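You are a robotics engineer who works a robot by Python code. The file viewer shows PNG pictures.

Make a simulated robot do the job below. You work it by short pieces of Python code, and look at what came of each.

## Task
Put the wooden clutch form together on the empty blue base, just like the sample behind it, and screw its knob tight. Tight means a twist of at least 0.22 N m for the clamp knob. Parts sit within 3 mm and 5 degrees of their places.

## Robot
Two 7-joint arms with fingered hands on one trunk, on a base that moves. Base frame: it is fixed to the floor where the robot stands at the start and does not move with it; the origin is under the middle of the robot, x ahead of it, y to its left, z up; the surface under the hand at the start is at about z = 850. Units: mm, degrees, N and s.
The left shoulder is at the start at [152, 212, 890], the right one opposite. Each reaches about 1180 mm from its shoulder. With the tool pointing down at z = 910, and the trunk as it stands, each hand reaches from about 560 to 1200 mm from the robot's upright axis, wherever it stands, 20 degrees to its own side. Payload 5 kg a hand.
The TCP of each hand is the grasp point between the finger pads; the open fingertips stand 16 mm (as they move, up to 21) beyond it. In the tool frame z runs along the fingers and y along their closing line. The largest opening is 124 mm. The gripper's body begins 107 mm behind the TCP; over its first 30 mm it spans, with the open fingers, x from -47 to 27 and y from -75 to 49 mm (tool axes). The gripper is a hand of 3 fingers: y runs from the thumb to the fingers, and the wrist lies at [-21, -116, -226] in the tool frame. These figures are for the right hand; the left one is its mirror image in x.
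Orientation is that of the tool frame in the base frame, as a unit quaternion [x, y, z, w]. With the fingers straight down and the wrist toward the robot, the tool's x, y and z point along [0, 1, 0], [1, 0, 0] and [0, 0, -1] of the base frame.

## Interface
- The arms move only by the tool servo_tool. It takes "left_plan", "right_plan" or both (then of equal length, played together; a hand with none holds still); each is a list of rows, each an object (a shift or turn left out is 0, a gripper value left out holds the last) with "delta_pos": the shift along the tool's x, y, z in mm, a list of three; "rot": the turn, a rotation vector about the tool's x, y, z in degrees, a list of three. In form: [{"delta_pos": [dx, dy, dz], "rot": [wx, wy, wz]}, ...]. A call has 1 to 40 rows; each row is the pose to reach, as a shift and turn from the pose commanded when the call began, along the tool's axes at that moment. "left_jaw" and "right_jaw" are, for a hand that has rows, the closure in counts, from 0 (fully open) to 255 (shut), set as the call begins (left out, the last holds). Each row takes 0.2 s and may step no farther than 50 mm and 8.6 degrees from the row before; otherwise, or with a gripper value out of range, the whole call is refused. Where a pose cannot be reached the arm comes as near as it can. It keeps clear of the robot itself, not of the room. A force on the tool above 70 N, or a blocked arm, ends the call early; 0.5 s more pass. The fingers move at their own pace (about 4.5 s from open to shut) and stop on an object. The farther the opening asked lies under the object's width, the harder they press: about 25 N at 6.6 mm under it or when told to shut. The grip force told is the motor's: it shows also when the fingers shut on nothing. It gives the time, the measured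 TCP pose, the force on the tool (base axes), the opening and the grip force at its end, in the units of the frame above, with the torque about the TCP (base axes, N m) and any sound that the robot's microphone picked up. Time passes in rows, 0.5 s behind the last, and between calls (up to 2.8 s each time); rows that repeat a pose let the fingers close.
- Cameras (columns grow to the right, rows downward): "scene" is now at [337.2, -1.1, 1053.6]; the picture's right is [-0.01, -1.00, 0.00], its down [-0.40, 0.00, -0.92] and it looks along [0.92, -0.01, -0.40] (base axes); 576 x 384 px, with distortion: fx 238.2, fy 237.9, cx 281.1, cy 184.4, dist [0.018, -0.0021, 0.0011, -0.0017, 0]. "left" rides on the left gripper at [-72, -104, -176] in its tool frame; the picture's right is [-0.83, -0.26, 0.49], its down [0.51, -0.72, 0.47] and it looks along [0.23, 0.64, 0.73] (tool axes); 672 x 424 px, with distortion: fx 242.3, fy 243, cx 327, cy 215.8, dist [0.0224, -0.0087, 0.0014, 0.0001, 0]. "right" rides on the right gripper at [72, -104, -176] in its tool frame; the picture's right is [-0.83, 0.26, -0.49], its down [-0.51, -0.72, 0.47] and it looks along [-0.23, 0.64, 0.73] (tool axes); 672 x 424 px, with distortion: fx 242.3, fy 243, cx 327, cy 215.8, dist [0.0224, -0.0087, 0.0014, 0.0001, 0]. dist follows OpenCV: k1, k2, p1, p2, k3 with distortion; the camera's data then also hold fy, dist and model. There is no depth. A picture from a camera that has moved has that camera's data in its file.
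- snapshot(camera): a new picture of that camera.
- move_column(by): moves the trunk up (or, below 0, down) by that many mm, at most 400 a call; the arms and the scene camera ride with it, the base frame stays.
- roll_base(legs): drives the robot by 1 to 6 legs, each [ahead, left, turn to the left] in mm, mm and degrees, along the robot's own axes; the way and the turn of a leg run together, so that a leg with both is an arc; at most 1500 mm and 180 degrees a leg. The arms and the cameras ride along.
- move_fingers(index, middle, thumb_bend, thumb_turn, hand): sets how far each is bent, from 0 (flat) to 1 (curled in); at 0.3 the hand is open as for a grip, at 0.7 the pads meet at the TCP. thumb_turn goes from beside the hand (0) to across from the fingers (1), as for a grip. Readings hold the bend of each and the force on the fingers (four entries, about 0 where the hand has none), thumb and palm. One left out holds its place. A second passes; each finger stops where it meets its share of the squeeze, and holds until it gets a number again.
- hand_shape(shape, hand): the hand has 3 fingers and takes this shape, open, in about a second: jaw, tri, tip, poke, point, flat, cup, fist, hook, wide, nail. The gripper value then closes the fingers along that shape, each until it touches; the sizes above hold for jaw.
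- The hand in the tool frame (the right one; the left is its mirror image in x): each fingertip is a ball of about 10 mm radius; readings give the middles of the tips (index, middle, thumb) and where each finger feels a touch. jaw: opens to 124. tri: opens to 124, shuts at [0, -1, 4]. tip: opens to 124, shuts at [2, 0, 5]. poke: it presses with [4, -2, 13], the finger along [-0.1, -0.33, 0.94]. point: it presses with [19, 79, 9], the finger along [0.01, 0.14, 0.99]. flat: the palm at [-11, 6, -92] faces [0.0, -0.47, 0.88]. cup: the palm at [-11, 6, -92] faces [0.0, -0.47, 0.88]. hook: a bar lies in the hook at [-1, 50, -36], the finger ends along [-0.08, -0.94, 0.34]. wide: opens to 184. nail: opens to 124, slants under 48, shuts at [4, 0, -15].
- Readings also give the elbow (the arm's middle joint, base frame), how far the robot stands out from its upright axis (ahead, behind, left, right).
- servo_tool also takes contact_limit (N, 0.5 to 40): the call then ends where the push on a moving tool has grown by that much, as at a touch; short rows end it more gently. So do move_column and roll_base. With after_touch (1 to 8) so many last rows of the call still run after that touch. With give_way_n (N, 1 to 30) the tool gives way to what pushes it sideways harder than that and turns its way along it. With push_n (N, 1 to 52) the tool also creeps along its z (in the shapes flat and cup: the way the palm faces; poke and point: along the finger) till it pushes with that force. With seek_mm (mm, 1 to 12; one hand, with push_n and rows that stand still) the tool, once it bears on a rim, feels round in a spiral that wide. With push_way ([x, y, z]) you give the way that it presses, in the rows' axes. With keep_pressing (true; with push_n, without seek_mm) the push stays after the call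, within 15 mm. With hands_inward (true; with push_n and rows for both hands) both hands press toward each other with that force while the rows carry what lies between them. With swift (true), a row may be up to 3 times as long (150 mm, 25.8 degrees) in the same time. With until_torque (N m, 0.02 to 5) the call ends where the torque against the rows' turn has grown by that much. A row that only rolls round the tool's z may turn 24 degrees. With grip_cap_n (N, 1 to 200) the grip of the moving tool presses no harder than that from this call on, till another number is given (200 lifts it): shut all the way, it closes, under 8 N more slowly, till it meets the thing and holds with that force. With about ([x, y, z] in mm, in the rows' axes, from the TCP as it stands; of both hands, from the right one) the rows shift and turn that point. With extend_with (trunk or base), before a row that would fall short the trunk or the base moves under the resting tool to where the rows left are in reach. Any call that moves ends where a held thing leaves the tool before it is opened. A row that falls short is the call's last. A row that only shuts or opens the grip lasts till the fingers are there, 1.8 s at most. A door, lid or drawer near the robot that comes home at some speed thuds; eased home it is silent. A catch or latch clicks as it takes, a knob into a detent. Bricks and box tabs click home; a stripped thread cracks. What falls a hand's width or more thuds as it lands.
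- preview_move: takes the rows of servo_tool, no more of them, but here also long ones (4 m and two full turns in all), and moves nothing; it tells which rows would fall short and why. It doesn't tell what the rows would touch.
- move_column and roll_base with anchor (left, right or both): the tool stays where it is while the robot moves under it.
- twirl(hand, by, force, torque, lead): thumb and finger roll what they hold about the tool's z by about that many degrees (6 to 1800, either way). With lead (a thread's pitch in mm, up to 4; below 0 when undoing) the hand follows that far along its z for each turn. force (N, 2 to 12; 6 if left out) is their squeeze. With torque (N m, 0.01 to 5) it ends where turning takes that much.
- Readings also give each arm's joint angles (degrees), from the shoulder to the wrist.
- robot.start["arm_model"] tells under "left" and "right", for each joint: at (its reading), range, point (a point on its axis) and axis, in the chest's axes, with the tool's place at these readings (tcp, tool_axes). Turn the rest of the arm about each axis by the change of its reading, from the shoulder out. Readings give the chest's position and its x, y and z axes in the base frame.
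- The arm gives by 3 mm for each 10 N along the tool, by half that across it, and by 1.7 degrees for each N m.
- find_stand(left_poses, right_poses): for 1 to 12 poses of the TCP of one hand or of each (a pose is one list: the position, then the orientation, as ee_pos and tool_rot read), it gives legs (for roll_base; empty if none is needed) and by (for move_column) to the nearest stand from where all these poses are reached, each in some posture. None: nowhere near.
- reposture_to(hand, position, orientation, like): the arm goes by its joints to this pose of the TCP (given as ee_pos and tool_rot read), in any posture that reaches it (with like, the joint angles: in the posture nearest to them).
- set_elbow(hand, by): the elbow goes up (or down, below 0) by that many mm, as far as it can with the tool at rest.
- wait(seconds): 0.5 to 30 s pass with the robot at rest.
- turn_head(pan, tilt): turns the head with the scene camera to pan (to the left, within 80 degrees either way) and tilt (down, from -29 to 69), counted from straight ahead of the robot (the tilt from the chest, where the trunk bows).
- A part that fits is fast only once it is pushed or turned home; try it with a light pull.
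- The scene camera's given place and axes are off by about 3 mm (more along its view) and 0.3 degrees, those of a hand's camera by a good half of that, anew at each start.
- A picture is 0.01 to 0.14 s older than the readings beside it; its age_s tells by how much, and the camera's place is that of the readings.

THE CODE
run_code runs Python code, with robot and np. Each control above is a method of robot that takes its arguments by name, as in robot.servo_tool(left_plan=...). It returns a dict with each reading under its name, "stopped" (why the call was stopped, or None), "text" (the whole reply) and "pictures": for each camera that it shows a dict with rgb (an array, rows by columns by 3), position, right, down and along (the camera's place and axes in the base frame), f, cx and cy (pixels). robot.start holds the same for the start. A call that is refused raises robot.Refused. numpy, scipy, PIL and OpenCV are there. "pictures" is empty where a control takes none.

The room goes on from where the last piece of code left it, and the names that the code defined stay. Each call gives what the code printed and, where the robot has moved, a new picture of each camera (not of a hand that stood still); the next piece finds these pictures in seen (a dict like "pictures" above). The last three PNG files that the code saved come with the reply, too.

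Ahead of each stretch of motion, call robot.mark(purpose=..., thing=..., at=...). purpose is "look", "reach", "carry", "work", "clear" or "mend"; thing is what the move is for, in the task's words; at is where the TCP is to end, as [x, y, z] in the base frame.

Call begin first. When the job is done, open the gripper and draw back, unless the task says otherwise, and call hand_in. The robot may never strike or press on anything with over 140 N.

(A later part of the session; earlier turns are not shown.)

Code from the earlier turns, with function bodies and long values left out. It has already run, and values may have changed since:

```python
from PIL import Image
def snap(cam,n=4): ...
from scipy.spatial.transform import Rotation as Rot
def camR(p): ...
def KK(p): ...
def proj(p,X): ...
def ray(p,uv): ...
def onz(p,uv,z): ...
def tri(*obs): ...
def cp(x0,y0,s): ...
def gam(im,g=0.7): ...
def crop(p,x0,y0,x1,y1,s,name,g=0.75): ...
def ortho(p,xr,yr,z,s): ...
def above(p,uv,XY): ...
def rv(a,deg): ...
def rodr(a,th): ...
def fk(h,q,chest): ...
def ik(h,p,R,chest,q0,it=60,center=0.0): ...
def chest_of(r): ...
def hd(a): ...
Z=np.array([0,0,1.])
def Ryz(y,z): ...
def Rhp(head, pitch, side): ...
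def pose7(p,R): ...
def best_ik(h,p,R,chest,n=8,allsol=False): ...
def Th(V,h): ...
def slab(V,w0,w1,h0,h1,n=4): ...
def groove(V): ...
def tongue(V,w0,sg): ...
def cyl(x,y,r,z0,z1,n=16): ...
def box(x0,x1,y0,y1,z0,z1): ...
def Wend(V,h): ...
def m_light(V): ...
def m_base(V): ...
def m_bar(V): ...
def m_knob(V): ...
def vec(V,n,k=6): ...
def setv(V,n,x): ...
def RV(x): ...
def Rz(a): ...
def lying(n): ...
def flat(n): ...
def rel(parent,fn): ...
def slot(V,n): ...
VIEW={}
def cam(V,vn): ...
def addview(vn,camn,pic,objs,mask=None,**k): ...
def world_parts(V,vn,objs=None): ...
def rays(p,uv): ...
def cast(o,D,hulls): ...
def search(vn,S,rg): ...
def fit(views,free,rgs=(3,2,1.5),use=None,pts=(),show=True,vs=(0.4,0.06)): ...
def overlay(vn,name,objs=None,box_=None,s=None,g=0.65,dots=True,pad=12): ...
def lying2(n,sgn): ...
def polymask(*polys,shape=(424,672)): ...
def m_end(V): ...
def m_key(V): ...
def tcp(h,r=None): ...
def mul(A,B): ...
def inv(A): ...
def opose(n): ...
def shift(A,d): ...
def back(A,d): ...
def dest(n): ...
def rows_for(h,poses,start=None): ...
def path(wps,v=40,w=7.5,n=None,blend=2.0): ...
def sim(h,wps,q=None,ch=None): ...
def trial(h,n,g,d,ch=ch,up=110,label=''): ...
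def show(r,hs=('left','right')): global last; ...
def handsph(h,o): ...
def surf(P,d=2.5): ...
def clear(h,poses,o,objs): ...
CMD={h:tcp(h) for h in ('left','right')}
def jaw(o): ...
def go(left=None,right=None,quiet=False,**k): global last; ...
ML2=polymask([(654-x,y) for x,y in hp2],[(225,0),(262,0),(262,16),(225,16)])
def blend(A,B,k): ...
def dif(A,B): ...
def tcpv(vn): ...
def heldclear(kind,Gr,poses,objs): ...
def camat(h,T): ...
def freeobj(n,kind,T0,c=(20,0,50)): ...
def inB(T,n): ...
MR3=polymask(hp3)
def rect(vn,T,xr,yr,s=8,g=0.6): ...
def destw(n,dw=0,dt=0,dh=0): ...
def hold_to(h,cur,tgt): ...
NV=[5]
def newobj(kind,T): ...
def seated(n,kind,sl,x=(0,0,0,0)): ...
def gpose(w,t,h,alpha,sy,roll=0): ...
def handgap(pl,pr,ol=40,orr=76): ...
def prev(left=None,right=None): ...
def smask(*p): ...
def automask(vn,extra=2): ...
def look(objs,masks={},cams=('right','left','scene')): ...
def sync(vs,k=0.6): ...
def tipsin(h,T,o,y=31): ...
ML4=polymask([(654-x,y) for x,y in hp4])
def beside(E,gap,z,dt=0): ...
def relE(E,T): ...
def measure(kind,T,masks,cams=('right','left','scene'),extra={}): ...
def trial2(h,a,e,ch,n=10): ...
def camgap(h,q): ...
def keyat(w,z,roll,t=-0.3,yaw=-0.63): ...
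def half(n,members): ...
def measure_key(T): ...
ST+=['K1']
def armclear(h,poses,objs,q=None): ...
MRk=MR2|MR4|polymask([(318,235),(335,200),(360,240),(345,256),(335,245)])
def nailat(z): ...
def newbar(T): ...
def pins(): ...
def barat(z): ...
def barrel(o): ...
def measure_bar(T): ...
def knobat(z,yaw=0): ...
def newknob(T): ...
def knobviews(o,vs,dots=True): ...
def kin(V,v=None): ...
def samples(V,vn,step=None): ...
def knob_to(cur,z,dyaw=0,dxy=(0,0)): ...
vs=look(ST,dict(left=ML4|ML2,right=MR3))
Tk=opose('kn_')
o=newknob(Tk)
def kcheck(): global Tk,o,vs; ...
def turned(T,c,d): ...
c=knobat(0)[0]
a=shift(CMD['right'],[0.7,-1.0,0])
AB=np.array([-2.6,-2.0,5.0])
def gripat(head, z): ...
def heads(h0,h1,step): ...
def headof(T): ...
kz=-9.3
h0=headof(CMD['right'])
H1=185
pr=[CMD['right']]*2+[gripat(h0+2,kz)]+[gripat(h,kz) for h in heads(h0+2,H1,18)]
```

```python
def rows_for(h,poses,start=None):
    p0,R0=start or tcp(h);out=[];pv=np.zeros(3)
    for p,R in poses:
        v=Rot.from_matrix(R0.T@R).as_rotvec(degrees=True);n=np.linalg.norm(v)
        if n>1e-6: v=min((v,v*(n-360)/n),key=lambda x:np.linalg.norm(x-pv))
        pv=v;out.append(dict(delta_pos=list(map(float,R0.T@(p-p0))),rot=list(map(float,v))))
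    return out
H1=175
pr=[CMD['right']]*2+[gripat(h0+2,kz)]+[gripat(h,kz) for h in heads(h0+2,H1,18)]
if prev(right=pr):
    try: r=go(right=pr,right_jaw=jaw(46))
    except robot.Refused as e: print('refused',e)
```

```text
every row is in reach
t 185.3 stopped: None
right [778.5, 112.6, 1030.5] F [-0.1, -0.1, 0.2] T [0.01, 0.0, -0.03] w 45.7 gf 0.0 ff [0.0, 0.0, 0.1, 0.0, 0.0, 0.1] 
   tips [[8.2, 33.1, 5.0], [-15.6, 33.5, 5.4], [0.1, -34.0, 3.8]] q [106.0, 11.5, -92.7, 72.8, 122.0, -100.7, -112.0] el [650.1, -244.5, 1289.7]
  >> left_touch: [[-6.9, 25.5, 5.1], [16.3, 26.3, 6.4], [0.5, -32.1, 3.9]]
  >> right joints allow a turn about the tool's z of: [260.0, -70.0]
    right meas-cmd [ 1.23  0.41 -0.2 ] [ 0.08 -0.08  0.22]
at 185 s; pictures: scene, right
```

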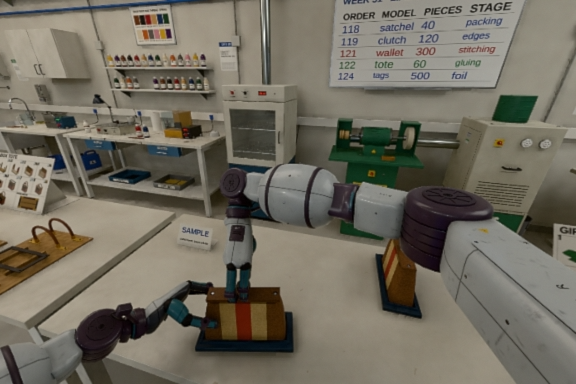

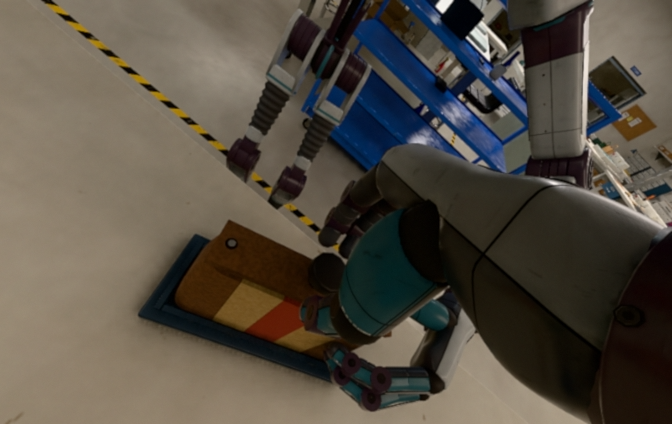

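```python
def resync():
    global vs
    vs=look(ST,dict(left=ML4|ML2,right=MR3|MRk));fit(vs,{},rgs=(3,2,1.5,1.2),show=False);print(dif(tcpv(vs[0]),CMD['right']));sync(vs,0.7)
def kshow(z):
    o=newknob(knobat(z))
    for vn in vs: VIEW[vn]['objs']=ST+[o]
    knobviews(o,vs)
resync()
def stroke(h0,h1,z,tq=0.3,step=12):
    r=go(right=[gripat(h0,z)]*5,right_jaw=255)
    r=go(right=[gripat(h,z) for h in heads(h0,h1,step)],push_n=3,until_torque=tq);print('left',r['left_wrist_force'],r['left_wrist_torque'],'head',headof(tcp('right')))
    resync();print('z of grip',(CMD['right'][0]+CMD['right'][1]@AB-knobat(21.3)[0]))
    return r
r=stroke(H1,-50,kz)
kshow((CMD['right'][0]+CMD['right'][1]@AB-knobat(21.3)[0])[2])
```

```text
(array([ 1.46,  0.04, -1.01]), array([ 0.33, -0.35,  0.25]))
t 186.8 stopped: None
right [777.0, 112.3, 1031.0] F [0.8, -1.0, 1.0] T [-0.02, 0.03, 0.01] w 25.3 gf 17.2 ff [8.0, 2.0, 0.0, 0.0, 10.7, 0.1] 
   tips [[7.7, 20.1, 5.0], [-15.9, 19.9, 4.6], [-0.6, -27.2, 4.0]] q [105.9, 11.4, -92.6, 72.5, 122.3, -101.2, -111.7] el [650.2, -243.3, 1288.0]
  >> left_mean force: [1.04, 1.1, 0.22]
  >> left_touch: [[-7.8, 25.3, 4.9], [15.7, 27.3, 6.1], [-0.5, -32.1, 4.6]]
  >> right_mean force: [0.34, -0.19, 0.23]
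  >> right_touch: [[4.4, 13.7, 6.3], [-11.0, 12.5, 4.6], [-0.3, -18.4, 4.7]]
  >> right joints allow a turn about the tool's z of: [260.0, -70.0]
    right meas-cmd [-0.27  0.11  0.3 ] [-0.23  0.42  0.13]
t 191.2 stopped: None
right [781.4, 114.7, 1030.2] F [-3.1, -0.9, 3.2] T [0.03, 0.01, 0.06] w 23.1 gf 25.1 ff [14.9, 6.9, 0.0, 0.1, 24.0, 0.0] 
   tips [[9.6, 19.7, 4.8], [-16.0, 18.6, 3.2], [-0.3, -27.4, 3.0]] q [103.0, 12.3, -90.7, 101.4, 57.5, -116.2, 133.2] el [648.0, -251.0, 1262.3]
  >> left_touch: [[-8.3, 25.7, 6.3], [15.4, 27.1, 6.2], [0.2, -32.0, 4.0]]
  >> right_touch: [[5.6, 13.4, 5.9], [-10.7, 12.9, 4.5], [-0.2, -19.2, 3.9]]
  >> right joints allow a turn about the tool's z of: [40.0, -290.0]
    right meas-cmd [-1.37 -0.04 -0.5 ] [ 0.23 -0.28 -0.01]
left [2.2, 0.4, -0.6] [-0.01, -0.06, 0.01] head -50.014243165941444
(array([ 0.49,  1.36, -0.97]), array([ 0.12, -0.21, -0.13]))
z of grip [-0.1   0.62 -9.87]
at 191 s; pictures: scene, right, a.png
```

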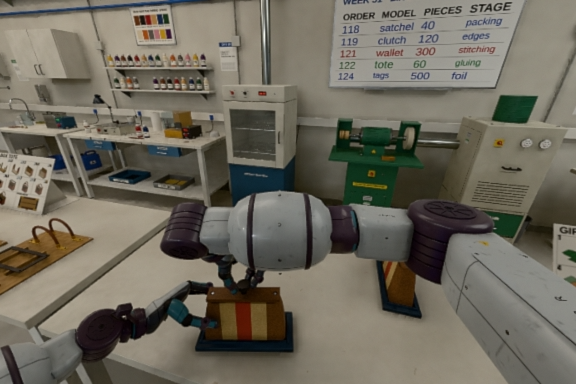

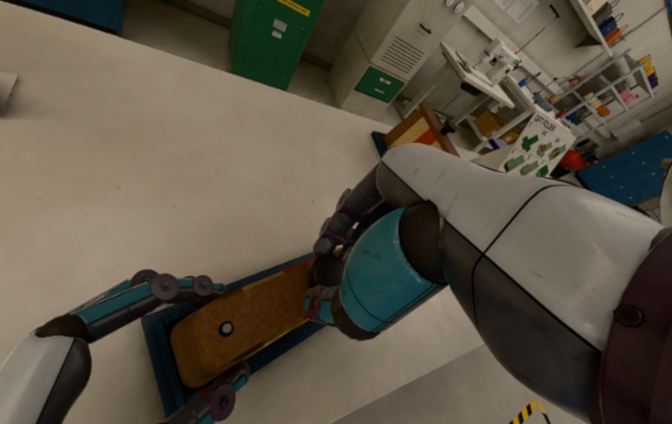

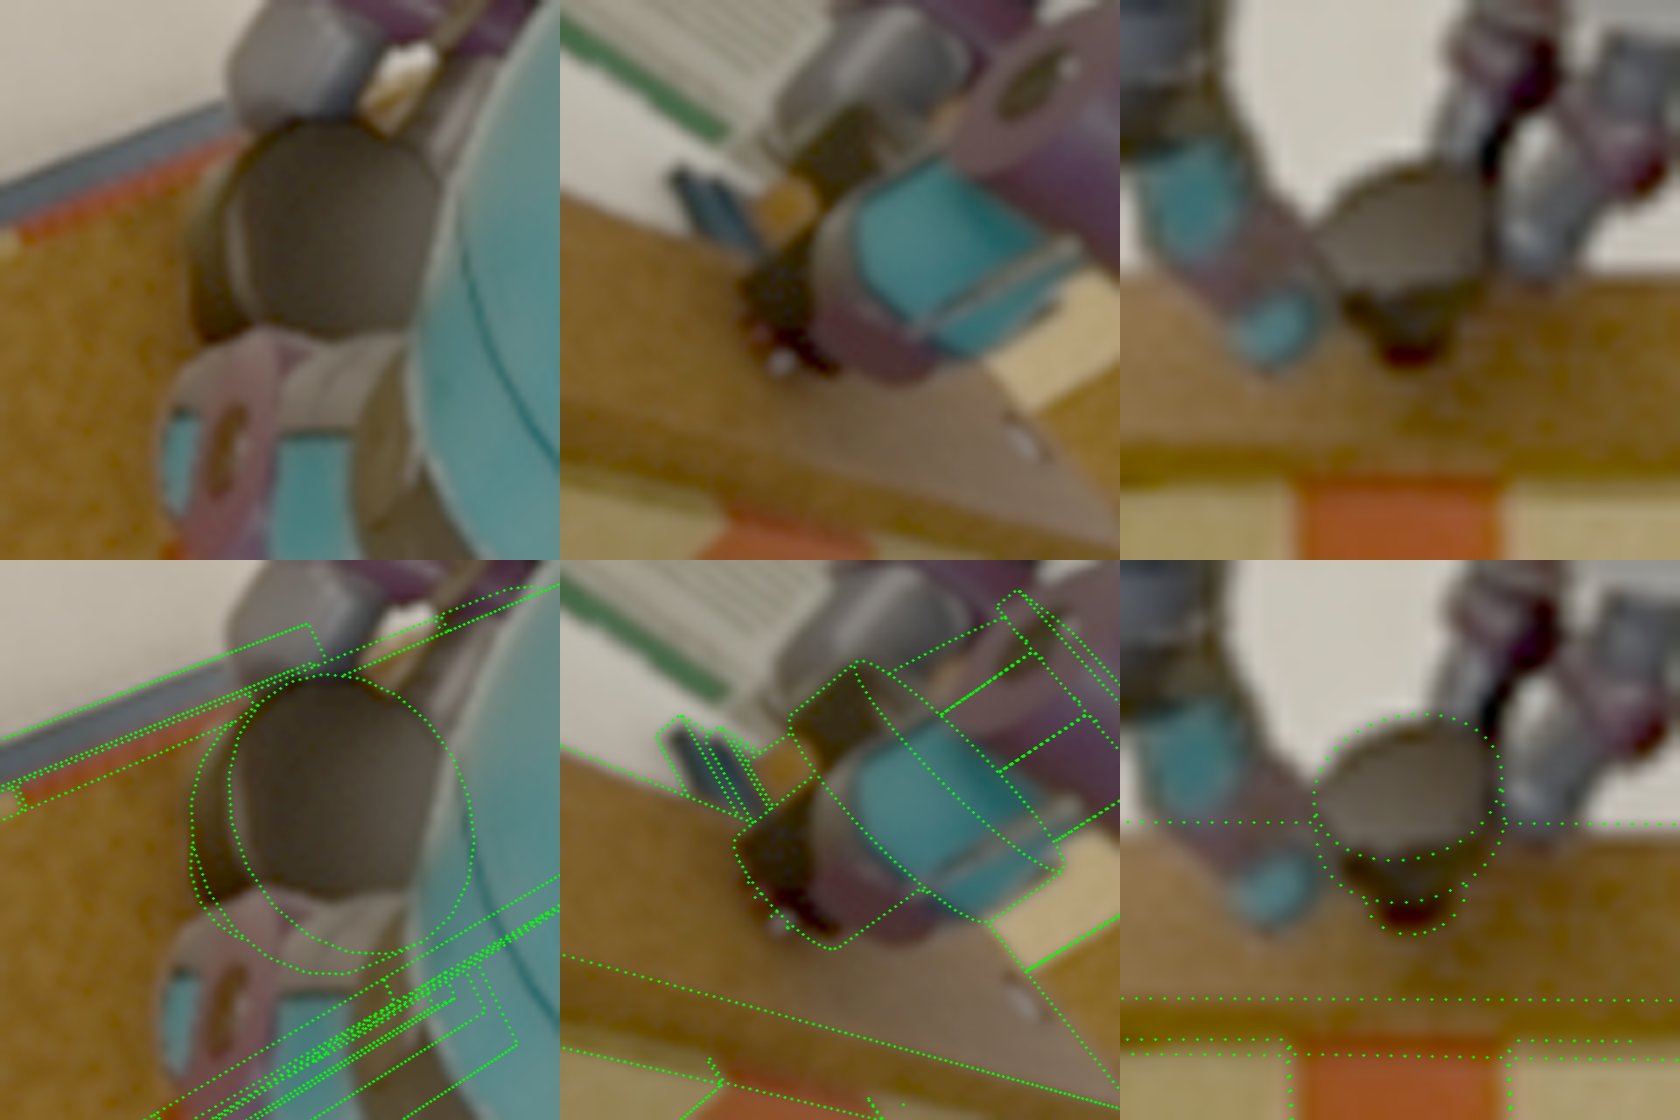

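```python
def curz(): return (CMD['right'][0]+CMD['right'][1]@AB-knobat(21.3)[0])[2]
OPEN=['L%d'%(NV[0]-1)]
def cycle(H1=188,H2=-36,tq=0.3,step=12):
    z=curz();h0=headof(CMD['right'])
    pr=[CMD['right']]*2+[gripat(h0+2,z)]+[gripat(h,z) for h in heads(h0+2,H1,20)]
    r=go(right=pr,right_jaw=jaw(46),quiet=True)
    if r['stopped']: print(r['stopped']);return r
    resync();OPEN.append(vs[1])
    return stroke(H1,H2,z,tq,step)
for i in range(2):
    r=cycle()
    if r['stopped'] or abs(r['right_wrist_torque'][2])>0.12: break
Image.fromarray(np.hstack([overlay(v,None,box_=(415,195,485,265),g=0.45,s=7,dots=False) for v in OPEN])).save('b.png')
kshow(curz())
```

```text
(array([ 0.72, -0.26, -1.15]), array([-0.05,  0.49, -0.34]))
t 198.4 stopped: None
right [777.4, 111.9, 1029.4] F [-0.5, -1.3, -0.6] T [-0.01, 0.04, 0.04] w 24.3 gf 17.0 ff [8.8, 3.9, 0.1, 0.0, 11.3, 0.0] 
   tips [[8.1, 19.9, 4.7], [-16.0, 18.6, 4.9], [-0.2, -27.0, 4.2]] q [107.2, 8.7, -94.6, 71.3, 120.2, -106.4, -122.7] el [653.9, -219.9, 1296.0]
  >> left_mean force: [0.54, 0.78, 0.43]
  >> left_touch: [[-7.9, 25.1, 6.0], [16.0, 26.6, 4.8], [-0.2, -31.4, 3.4]]
  >> right_mean force: [-0.38, -0.07, 0.49]
  >> right_touch: [[4.5, 14.2, 6.2], [-11.0, 12.7, 5.5], [-1.5, -19.2, 5.3]]
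  >> right joints allow a turn about the tool's z of: [280.0, -60.0]
    right meas-cmd [-0.47  0.15 -0.72] [-0.42  0.21  0.35]
t 202.9 stopped: None
right [782.5, 114.9, 1028.4] F [-2.2, -2.8, 4.3] T [0.01, 0.06, 0.02] w 23.4 gf 24.8 ff [16.4, 9.0, 0.0, 0.0, 24.2, 0.1] 
   tips [[8.0, 19.1, 5.2], [-15.7, 19.7, 3.1], [-1.7, -27.1, 2.8]] q [103.1, 15.3, -91.0, 106.1, 52.2, -109.9, 121.0] el [645.0, -275.0, 1264.2]
  >> left_touch: [[-7.8, 24.9, 6.3], [16.7, 27.5, 4.8], [-0.5, -32.2, 3.5]]
  >> right_touch: [[4.9, 14.7, 6.0], [-12.3, 12.8, 5.0], [-1.3, -19.9, 4.1]]
  >> right joints allow a turn about the tool's z of: [50.0, -280.0]
    right meas-cmd [-0.13 -0.63 -1.72] [ 0.26 -0.25  0.51]
left [1.3, 1.5, -0.2] [0.0, -0.02, 0.05] head -35.48643008915691
(array([ 0.25,  1.44, -1.37]), array([ 0.19, -0.22,  0.36]))
z of grip [  0.1    0.5  -10.93]
(array([ 0.06, -0.38, -2.16]), array([-0.39, -0.02, -0.28]))
t 210.1 stopped: None
right [777.4, 112.0, 1028.8] F [-2.0, -0.8, -0.7] T [-0.05, 0.04, -0.02] w 25.7 gf 17.5 ff [12.4, 4.9, 0.1, 0.0, 15.3, 0.0] 
   tips [[9.5, 19.3, 5.3], [-14.5, 19.0, 4.7], [0.3, -28.0, 3.3]] q [106.6, 8.9, -94.0, 71.4, 119.7, -106.5, -122.5] el [654.5, -223.2, 1292.7]
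  >> left_mean force: [1.15, -0.08, 0.08]
  >> left_touch: [[-9.3, 24.3, 5.4], [15.4, 27.3, 4.0], [-0.5, -32.6, 3.4]]
  >> right_mean force: [-0.97, -0.25, 0.44]
  >> right_touch: [[5.9, 13.0, 5.8], [-12.4, 12.3, 5.3], [-0.4, -20.7, 4.4]]
  >> right joints allow a turn about the tool's z of: [280.0, -60.0]
    right meas-cmd [-0.47  0.25 -0.27] [-0.09  0.08  0.11]
t 214.7 stopped: None
right [782.5, 115.8, 1027.7] F [0.8, -1.1, 1.8] T [0.05, -0.02, 0.03] w 23.2 gf 24.9 ff [17.1, 8.0, 0.0, 0.1, 21.8, 0.0] 
   tips [[9.3, 18.1, 5.4], [-14.5, 19.0, 4.7], [-0.7, -27.0, 2.6]] q [102.0, 15.2, -90.0, 105.7, 51.7, -110.8, 120.3] el [644.3, -277.0, 1257.7]
  >> left_touch: [[-8.2, 25.1, 5.1], [16.4, 26.9, 4.7], [0.0, -32.2, 3.7]]
  >> right_touch: [[5.8, 12.6, 6.2], [-12.4, 12.8, 5.6], [-2.7, -19.8, 4.0]]
  >> right joints allow a turn about the tool's z of: [50.0, -280.0]
    right meas-cmd [-0.13  0.27 -1.37] [0.26 0.   0.  ]
left [0.1, 1.2, -0.6] [-0.02, -0.01, 0.0] head -35.99841682438735
(array([ 0.99,  1.03, -1.03]), array([0.15, 0.16, 0.01]))
z of grip [  0.41   0.55 -11.73]
at 215 s; pictures: scene, right, b.png, a.png
```

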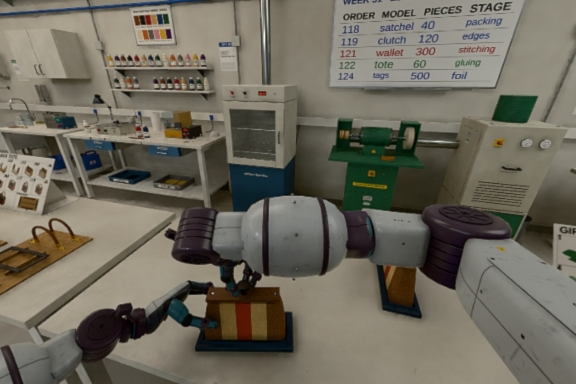

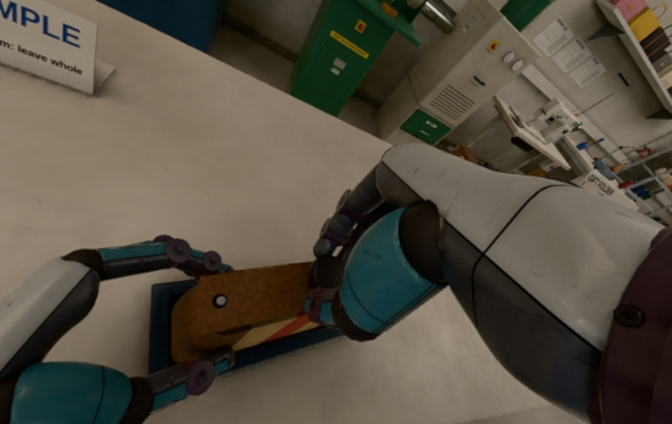

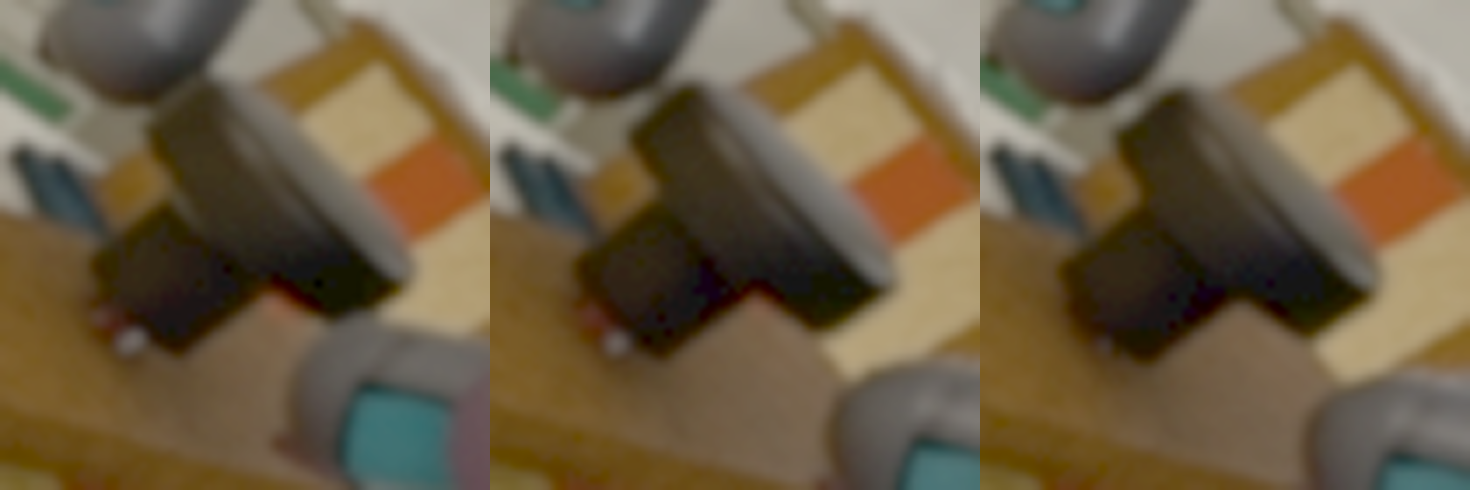

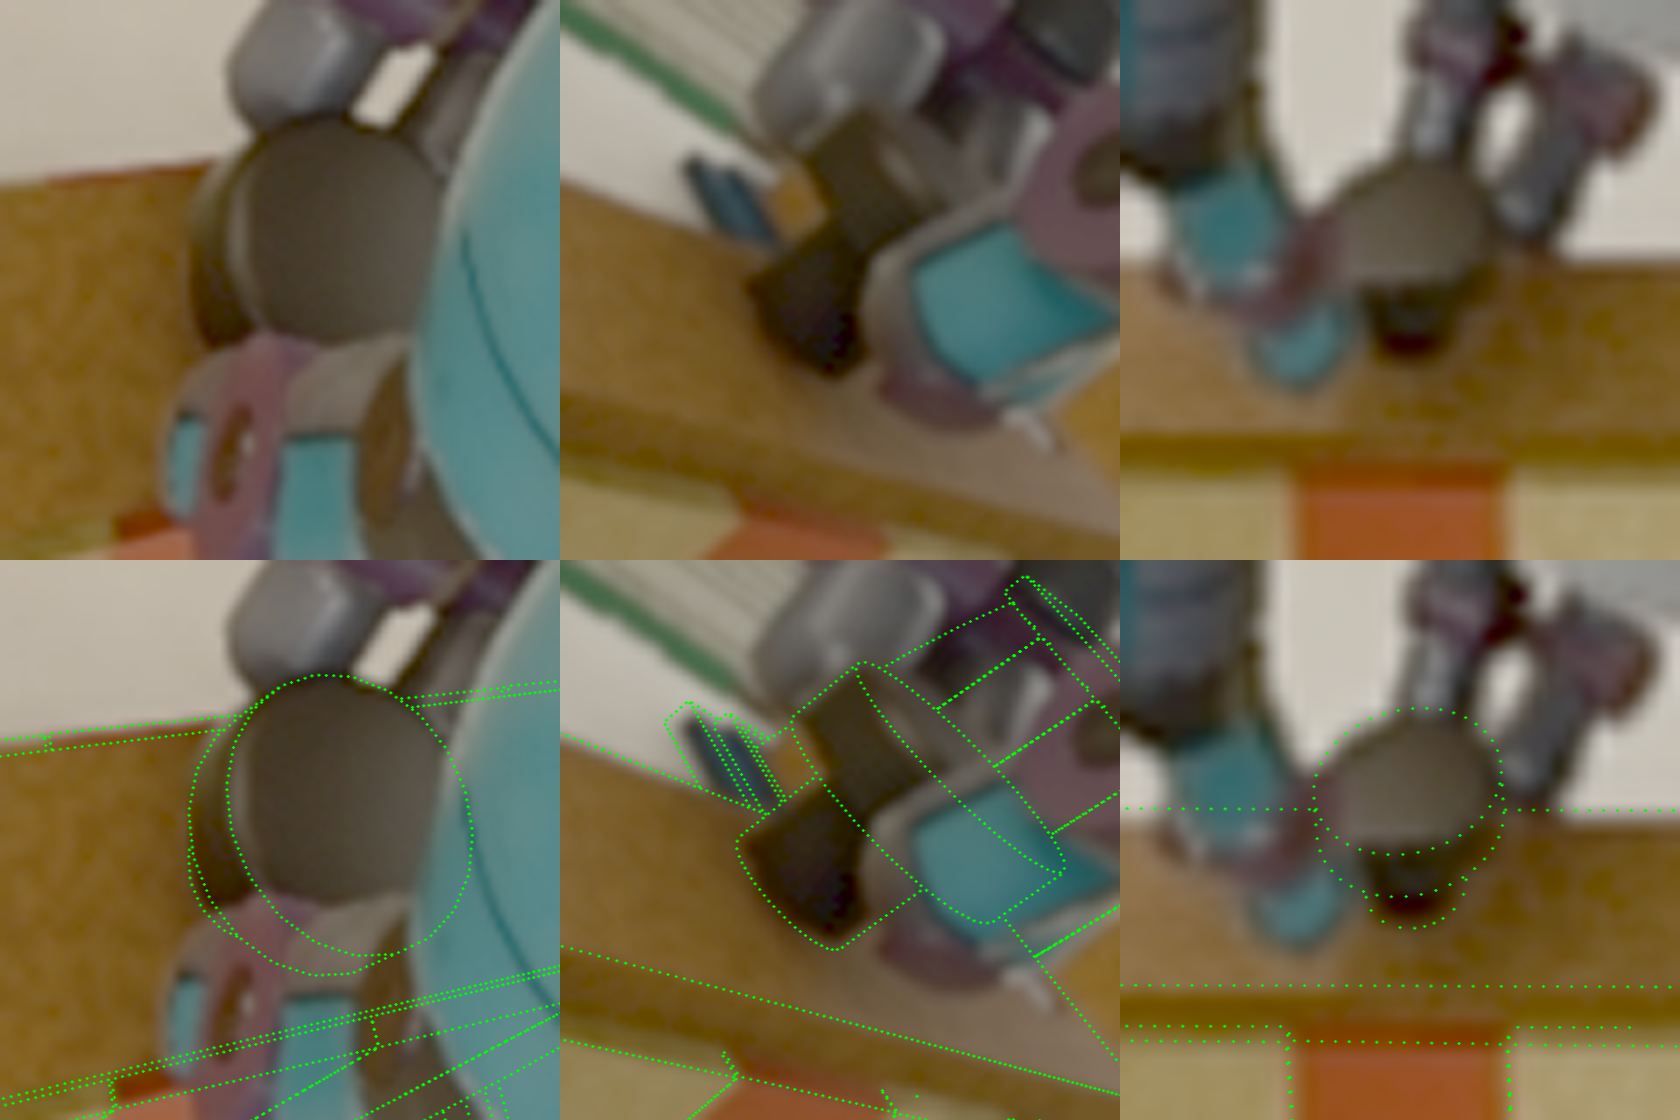

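```python
for i in range(2):
    r=cycle(tq=0.2,step=10)
    if r['stopped'] or abs(r['right_wrist_torque'][2])>0.12: break
Image.fromarray(np.hstack([overlay(v,None,box_=(415,195,485,265),g=0.45,s=7,dots=False) for v in OPEN[-3:]])).save('b.png')
kshow(curz())
```

```text
(array([-0.13, -0.27, -3.01]), array([ 0.06,  0.2 , -0.22]))
t 221.0 stopped: None
right [775.9, 112.1, 1028.7] F [-1.4, 0.0, 0.1] T [0.04, 0.01, -0.02] w 26.0 gf 19.5 ff [3.3, 1.8, 0.0, 0.0, 4.0, 0.1] 
   tips [[8.1, 19.8, 4.8], [-14.8, 18.5, 6.3], [0.7, -29.2, 3.2]] q [107.1, 8.9, -94.3, 71.6, 119.9, -106.3, -122.4] el [653.7, -221.6, 1293.7]
  >> left_mean force: [0.42, 0.17, 0.34]
  >> left_touch: [[-8.1, 25.5, 5.2], [16.2, 26.7, 5.8], [0.7, -32.4, 4.1]]
  >> right_mean force: [-0.29, 0.04, 0.33]
  >> right_touch: [[6.1, 12.0, 6.0], [-11.6, 12.4, 6.0], [0.1, -19.7, 5.6]]
  >> right joints allow a turn about the tool's z of: [280.0, -60.0]
    right meas-cmd [-1.97  0.35  0.43] [-0.16 -0.01  0.28]
t 226.2 stopped: None
right [781.9, 116.5, 1028.2] F [-0.4, -3.0, 5.4] T [-0.04, 0.0, 0.03] w 22.4 gf 25.3 ff [17.2, 8.8, 0.0, 0.1, 24.6, 0.0] 
   tips [[7.8, 18.3, 4.6], [-15.8, 18.7, 4.3], [-0.6, -27.4, 2.3]] q [102.0, 15.2, -89.8, 105.9, 51.3, -111.2, 120.3] el [642.7, -274.1, 1255.8]
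  >> left_touch: [[-7.7, 25.2, 4.9], [15.5, 26.5, 4.7], [-0.5, -31.5, 4.0]]
  >> right_touch: [[5.6, 13.3, 5.8], [-11.7, 11.8, 6.4], [-0.9, -19.7, 3.9]]
  >> right joints allow a turn about the tool's z of: [50.0, -280.0]
    right meas-cmd [-0.73  0.97 -0.07] [0.  0.  0.1]
left [0.6, 0.8, 0.5] [0.03, -0.06, 0.01] head -35.89663556783028
(array([ 0.47,  1.18, -0.94]), array([-0.07, -0.11,  0.09]))
z of grip [  0.04   0.77 -12.17]
(array([ 0.37,  0.46, -2.84]), array([-0.1 ,  0.04,  0.16]))
t 232.9 stopped: None
right [775.9, 111.6, 1026.9] F [-1.8, -1.2, 0.7] T [0.0, 0.03, 0.01] w 29.3 gf 17.4 ff [1.6, 0.4, 0.1, 0.1, 0.4, 0.0] 
   tips [[8.9, 20.4, 4.4], [-14.7, 21.5, 4.7], [-0.2, -30.1, 3.0]] q [106.7, 9.0, -93.6, 71.7, 119.2, -106.8, -122.0] el [652.7, -222.3, 1289.4]
  >> left_mean force: [0.59, 0.1, 0.32]
  >> left_touch: [[-7.7, 24.9, 5.8], [15.3, 27.3, 5.2], [0.4, -32.1, 4.4]]
  >> right_mean force: [-0.31, -0.08, 0.27]
  >> right_touch: [[5.1, 12.2, 6.6], -, -]
  >> right joints allow a turn about the tool's z of: [280.0, -60.0]
    right meas-cmd [-1.97 -0.15 -0.92] [-0.48 -0.03  0.19]
t 238.1 stopped: None
right [783.0, 116.1, 1027.5] F [-1.5, 1.0, 1.6] T [0.03, 0.06, 0.04] w 23.6 gf 22.8 ff [12.8, 8.8, 0.0, 0.0, 24.1, 0.0] 
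   tips [[8.7, 19.2, 4.9], [-16.0, 20.3, 4.3], [-1.6, -26.5, 2.6]] q [100.8, 15.3, -88.5, 106.1, 49.9, -112.1, 119.7] el [642.5, -275.1, 1247.2]
  >> left_touch: [[-7.7, 24.6, 5.4], [16.2, 27.3, 4.3], [0.7, -31.6, 3.4]]
  >> right_touch: [[5.0, 12.8, 4.9], [-13.4, 13.8, 6.6], [-2.1, -19.0, 4.3]]
  >> right joints allow a turn about the tool's z of: [50.0, -280.0]
    right meas-cmd [ 0.37  0.57 -0.32] [ 0.21 -0.41  0.  ]
left [0.4, 0.0, -0.2] [0.0, -0.05, -0.01] head -35.99943225282555
(array([ 0.86,  1.05, -1.14]), array([ 0.2 , -0.37, -0.17]))
z of grip [  0.5    0.63 -12.79]
at 238 s; pictures: scene, b.png, a.png
```

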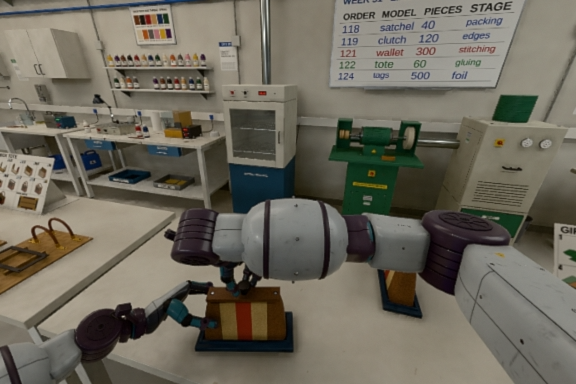

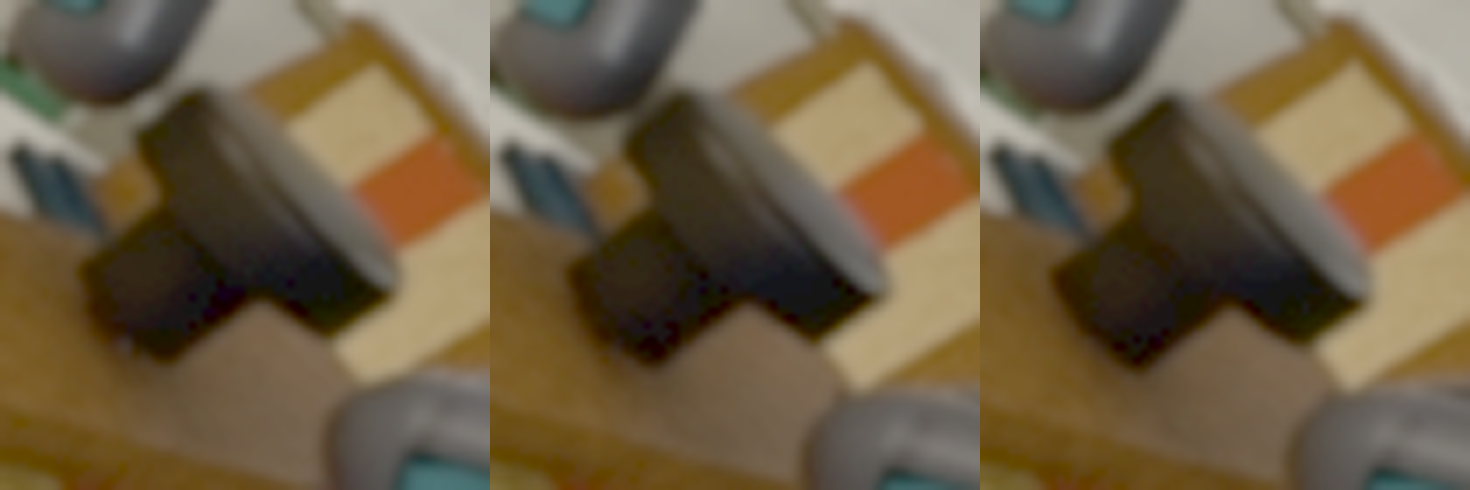

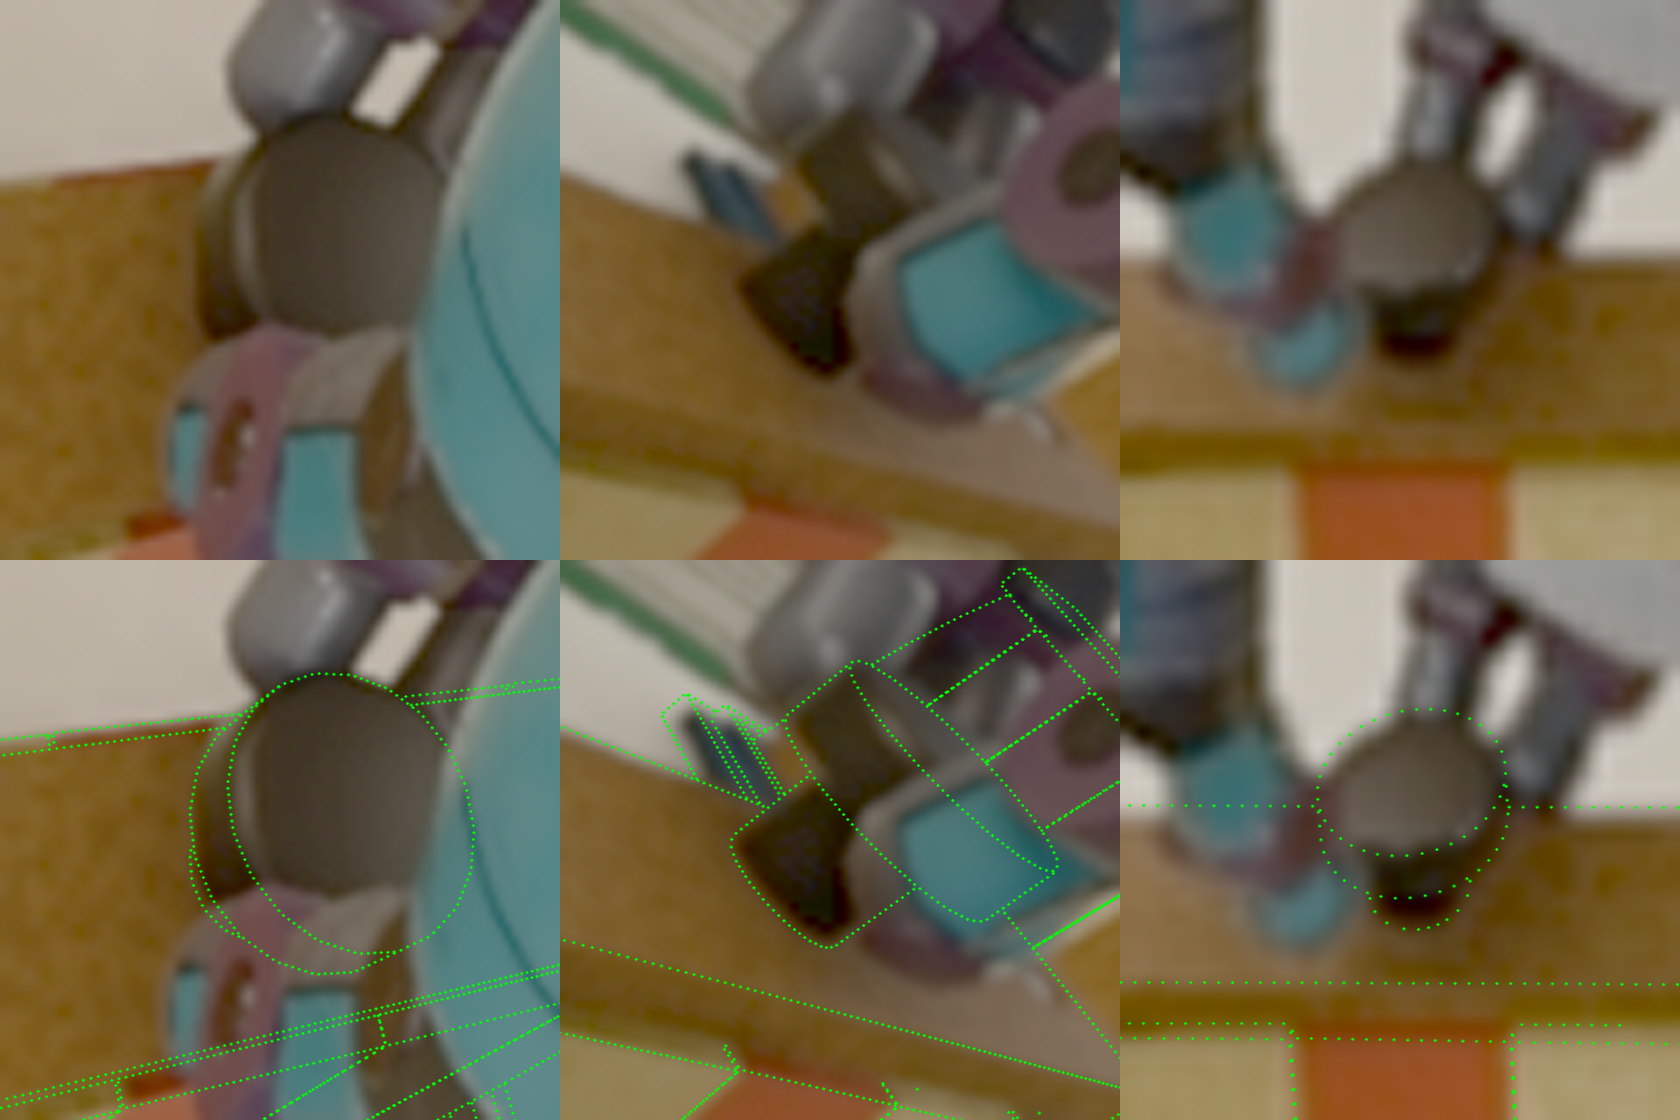

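```python
def stroke(h0,h1,z,tq=0.3,step=12):
    r=go(right=[gripat(h0,z)]*7,right_jaw=255)
    r=go(right=[gripat(h,z) for h in heads(h0,h1,step)],push_n=3,until_torque=tq);print('left',r['left_wrist_force'],r['left_wrist_torque'],'head',headof(tcp('right')))
    resync();print('z of grip',(CMD['right'][0]+CMD['right'][1]@AB-knobat(21.3)[0]))
    return r
robot.mark(purpose="work",thing="clamp knob",at=[float(v) for v in gripat(0,curz())[0]])
r=cycle(tq=0.2,step=8)
print(r['text'])
```

```text
(array([-1.06, -0.14, -1.29]), array([-0.17,  0.18,  0.04]))
t 244.7 stopped: None
right [778.0, 110.9, 1026.7] F [0.8, 1.0, -0.4] T [0.0, 0.02, 0.0] w 25.9 gf 17.5 ff [8.8, 5.0, 0.0, 0.0, 14.8, 0.0] 
   tips [[8.9, 20.4, 5.2], [-16.2, 20.8, 5.6], [0.2, -26.4, 2.8]] q [105.9, 9.0, -92.9, 71.2, 118.7, -107.2, -121.9] el [654.8, -223.1, 1284.3]
  >> left_mean force: [0.34, 0.28, 0.58]
  >> left_touch: [[-7.6, 24.8, 5.3], [16.0, 26.6, 4.9], [0.9, -32.4, 3.4]]
  >> right_mean force: [0.02, -0.2, -0.03]
  >> right_touch: [[5.8, 13.8, 5.9], [-11.5, 15.5, 6.2], [-0.6, -18.0, 3.8]]
  >> right joints allow a turn about the tool's z of: [280.0, -60.0]
    right meas-cmd [ 0.13 -0.85 -0.51] [-0.26  0.23 -0.3 ]
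t 250.7 stopped: stopped in row 26 (right hand): the torque grew by the amount asked; the commanded pose is now the measured one
right [781.5, 116.3, 1025.6] F [-2.4, 3.4, 0.5] T [0.02, 0.05, 0.17] w 25.5 gf 24.8 ff [14.8, 6.8, 0.0, 0.1, 22.6, 0.1] 
   tips [[9.4, 19.2, 4.1], [-16.2, 20.8, 5.6], [-1.5, -25.4, 3.0]] q [101.8, 21.6, -90.0, 112.0, 45.9, -95.8, 98.5] el [628.8, -328.7, 1257.8]
  >> left_touch: [[-7.6, 25.4, 5.0], [16.6, 27.7, 4.6], [0.4, -31.7, 3.5]]
  >> right_touch: [[6.1, 13.0, 4.8], [-13.0, 14.8, 4.9], [-3.4, -17.3, 4.3]]
  >> right joints allow a turn about the tool's z of: [80.0, -250.0]
  >> stopped in row 26 (right hand): the torque grew by the amount asked; the commanded pose is now the measured one
    right meas-cmd [-1.13  0.77 -1.61] [ 0.36 -0.2  25.93]
left [1.5, 1.2, 0.0] [0.02, -0.03, 0.05] head -10.066062210659021
(array([-0.4 ,  3.27,  1.01]), array([ 0.29,  0.  , -0.  ]))
z of grip [ -0.58   1.02 -13.96]
time: 250.7
left_ee_pos: [783.0, 191.1, 936.5]
left_tool_rot: [0.598, 0.576, -0.4, 0.389]
left_wrist_force: [1.5, 1.2, 0.0]
left_wrist_torque: [0.02, -0.03, 0.05]
left_grip_width: 49.6
left_gripper_force: 15.4
left_shape: jaw
left_bend: [0.55, 0.54, 0.53, 1.0]
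left_finger forces: [9.9, 6.6, 0.0, 0.0, 14.8, 0.1]
left_fingertips: [[-9.5, 32.1, 5.3], [16.2, 34.7, 5.3], [-1.0, -39.8, 4.1]]
left_touch: [[-7.6, 25.4, 5.0], [16.6, 27.7, 4.6], [0.4, -31.7, 3.5]]
left_joint angles: [43.0, 60.3, -45.6, 106.0, 118.9, -18.4, 11.9]
left_elbow: [307.9, 644.0, 1088.0]
right_ee_pos: [781.5, 116.3, 1025.6]
right_tool_rot: [0.766, 0.642, 0.003, -0.002]
right_wrist_force: [-2.4, 3.4, 0.5]
right_wrist_torque: [0.02, 0.05, 0.17]
right_grip_width: 25.5
right_gripper_force: 24.8
right_shape: jaw
right_bend: [0.65, 0.63, 0.6, 1.0]
right_finger forces: [14.8, 6.8, 0.0, 0.1, 22.6, 0.1]
right_fingertips: [[9.4, 19.2, 4.1], [-16.2, 20.8, 5.6], [-1.5, -25.4, 3.0]]
right_touch: [[6.1, 13.0, 4.8], [-13.0, 14.8, 4.9], [-3.4, -17.3, 4.3]]
right_joint angles: [101.8, 21.6, -90.0, 112.0, 45.9, -95.8, 98.5]
right_elbow: [628.8, -328.7, 1257.8]
right joints allow a turn about the tool's z of: [80.0, -250.0]
trunk travel left (down, up): [-502.0, 62.0]
robot x, y, heading: [126.7, 28.8, -0.2]
stands out: [735.0, 260.0, 708.0, 421.0]
chest position: [158.6, 27.4, 1321.4]
chest axes: [[0.944, -0.0032, -0.33], [0.0036, 1.0, 0.0006], [0.33, -0.0017, 0.944]]
head pan, tilt: [-0.7, 23.5]
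stopped in row 26 (right hand): the torque grew by the amount asked; the commanded pose is now the measured one
at 251 s; pictures: scene, right
```

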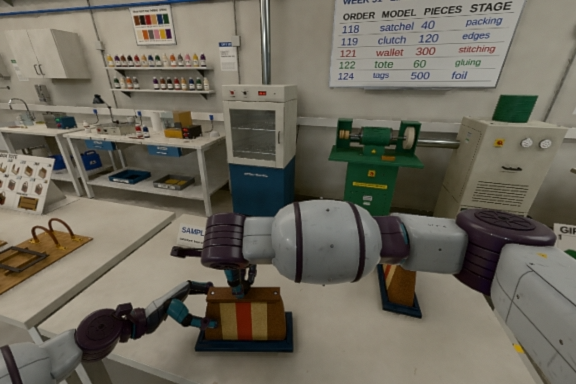

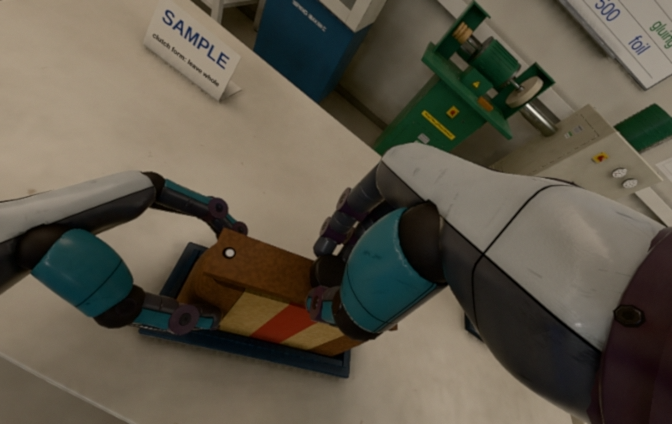

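```python
z=curz();h0=headof(CMD['right']);print(z,h0,dif(gripat(h0,z),CMD['right']))
r=go(right=[gripat(h,z) for h in heads(h0,-40,2.0)],until_torque=0.17)
print(r['text'])
```

```text
-13.959695423790095 -10.068076303936492 (array([ 0.59, -0.98, -0.02]), array([-0.53,  0.12, -0.  ]))
t 253.3 stopped: stopped in row 6 (right hand): the torque grew by the amount asked; the commanded pose is now the measured one
right [781.6, 115.9, 1025.9] F [-2.1, 0.6, 0.2] T [0.01, 0.08, 0.29] w 24.7 gf 25.2 ff [16.2, 6.5, 0.1, 0.0, 22.0, 0.0] 
   tips [[9.4, 19.2, 4.1], [-16.2, 20.0, 5.0], [-1.3, -26.5, 2.1]] q [101.5, 19.4, -89.6, 110.2, 47.2, -101.6, 105.1] el [633.7, -310.3, 1252.2]
  >> left_touch: [[-8.1, 25.1, 5.9], [15.7, 27.5, 5.2], [-0.4, -31.8, 4.1]]
  >> right_touch: [[5.6, 12.4, 5.9], [-12.9, 13.8, 5.0], [-2.7, -17.2, 4.6]]
  >> right joints allow a turn about the tool's z of: [70.0, -260.0]
  >> stopped in row 6 (right hand): the torque grew by the amount asked; the commanded pose is now the measured one
    right meas-cmd [-1.09  0.59 -0.14] [ 0.06  0.41 21.61]
time: 253.3
left_ee_pos: [783.8, 191.1, 937.9]
left_tool_rot: [0.598, 0.575, -0.4, 0.389]
left_wrist_force: [2.7, 0.0, 0.7]
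left_wrist_torque: [0.01, -0.01, 0.02]
left_grip_width: 49.6
left_gripper_force: 15.2
left_shape: jaw
left_bend: [0.55, 0.54, 0.54, 1.0]
left_finger forces: [10.1, 6.9, 0.0, 0.0, 14.6, 0.0]
left_fingertips: [[-9.5, 32.1, 5.3], [15.0, 33.7, 5.3], [-1.0, -39.8, 4.1]]
left_touch: [[-8.1, 25.1, 5.9], [15.7, 27.5, 5.2], [-0.4, -31.8, 4.1]]
left_joint angles: [43.0, 60.2, -45.7, 105.9, 118.8, -18.5, 11.9]
left_elbow: [307.4, 642.6, 1090.7]
right_ee_pos: [781.6, 115.9, 1025.9]
right_tool_rot: [0.811, 0.585, -0.003, -0.002]
right_wrist_force: [-2.1, 0.6, 0.2]
right_wrist_torque: [0.01, 0.08, 0.29]
right_grip_width: 24.7
right_gripper_force: 25.2
right_shape: jaw
right_bend: [0.65, 0.63, 0.6, 1.0]
right_finger forces: [16.2, 6.5, 0.1, 0.0, 22.0, 0.0]
right_fingertips: [[9.4, 19.2, 4.1], [-16.2, 20.0, 5.0], [-1.3, -26.5, 2.1]]
right_touch: [[5.6, 12.4, 5.9], [-12.9, 13.8, 5.0], [-2.7, -17.2, 4.6]]
right_joint angles: [101.5, 19.4, -89.6, 110.2, 47.2, -101.6, 105.1]
right_elbow: [633.7, -310.3, 1252.2]
right joints allow a turn about the tool's z of: [70.0, -260.0]
trunk travel left (down, up): [-502.0, 62.0]
robot x, y, heading: [126.7, 28.8, -0.2]
stands out: [736.0, 260.0, 708.0, 402.0]
chest position: [157.5, 28.9, 1321.3]
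chest axes: [[0.9441, -0.0034, -0.3296], [0.0037, 1.0, 0.0], [0.3296, -0.0012, 0.9441]]
head pan, tilt: [-0.7, 23.5]
stopped in row 6 (right hand): the torque grew by the amount asked; the commanded pose is now the measured one
at 253 s; pictures: scene, right
```

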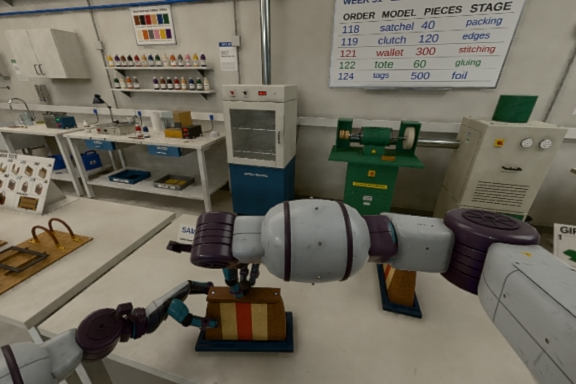

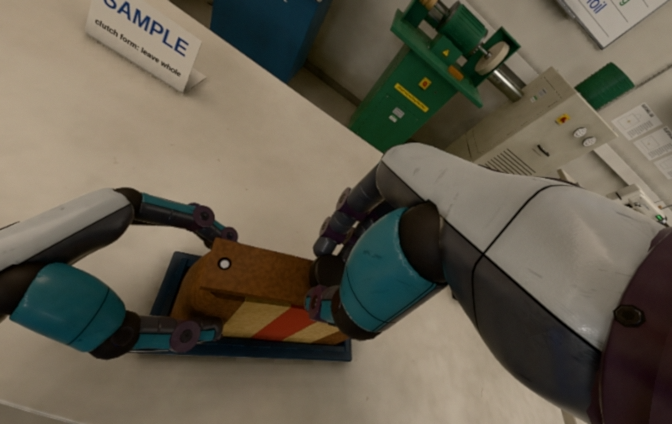

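```python
r=robot.wait(seconds=0.5);last=r
print(r['right_wrist_torque'],r['right_wrist_force'],r['left_wrist_torque'],r['left_wrist_force'])
print(r['text'][-400:])
resync()
print(CMD)
```

```text
[0.04, 0.09, 0.29] [-2.6, 0.9, -0.2] [0.01, -0.05, 0.04] [2.7, 0.3, 0.6]
-17.9, 4.5]]
right_joint angles: [101.5, 19.4, -89.6, 110.2, 47.2, -101.6, 105.1]
right_elbow: [633.7, -310.3, 1252.2]
trunk travel left (down, up): [-502.0, 62.0]
robot x, y, heading: [126.8, 28.9, -0.2]
stands out: [736.0, 260.0, 708.0, 402.0]
chest position: [157.5, 29.0, 1321.3]
chest axes: [[0.9441, -0.0035, -0.3296], [0.0037, 1.0, 0.0], [0.3296, -0.0012, 0.9441]]
head pan, tilt: [-0.7, 23.5]
(array([-0.39,  1.68, -0.71]), array([ 0.07, -0.21,  0.  ]))
{'left': (array([784.36, 191.77, 937.13]), array([[ 0.02,  1.  , -0.03],
       [ 0.38, -0.03, -0.93],
       [-0.93,  0.  , -0.38]])), 'right': (array([ 781.42,  116.67, 1025.58]), array([[ 0.32,  0.95, -0.01],
       [ 0.95, -0.32,  0.  ],
       [-0.  , -0.01, -1.  ]]))}
at 254 s; pictures: scene
```

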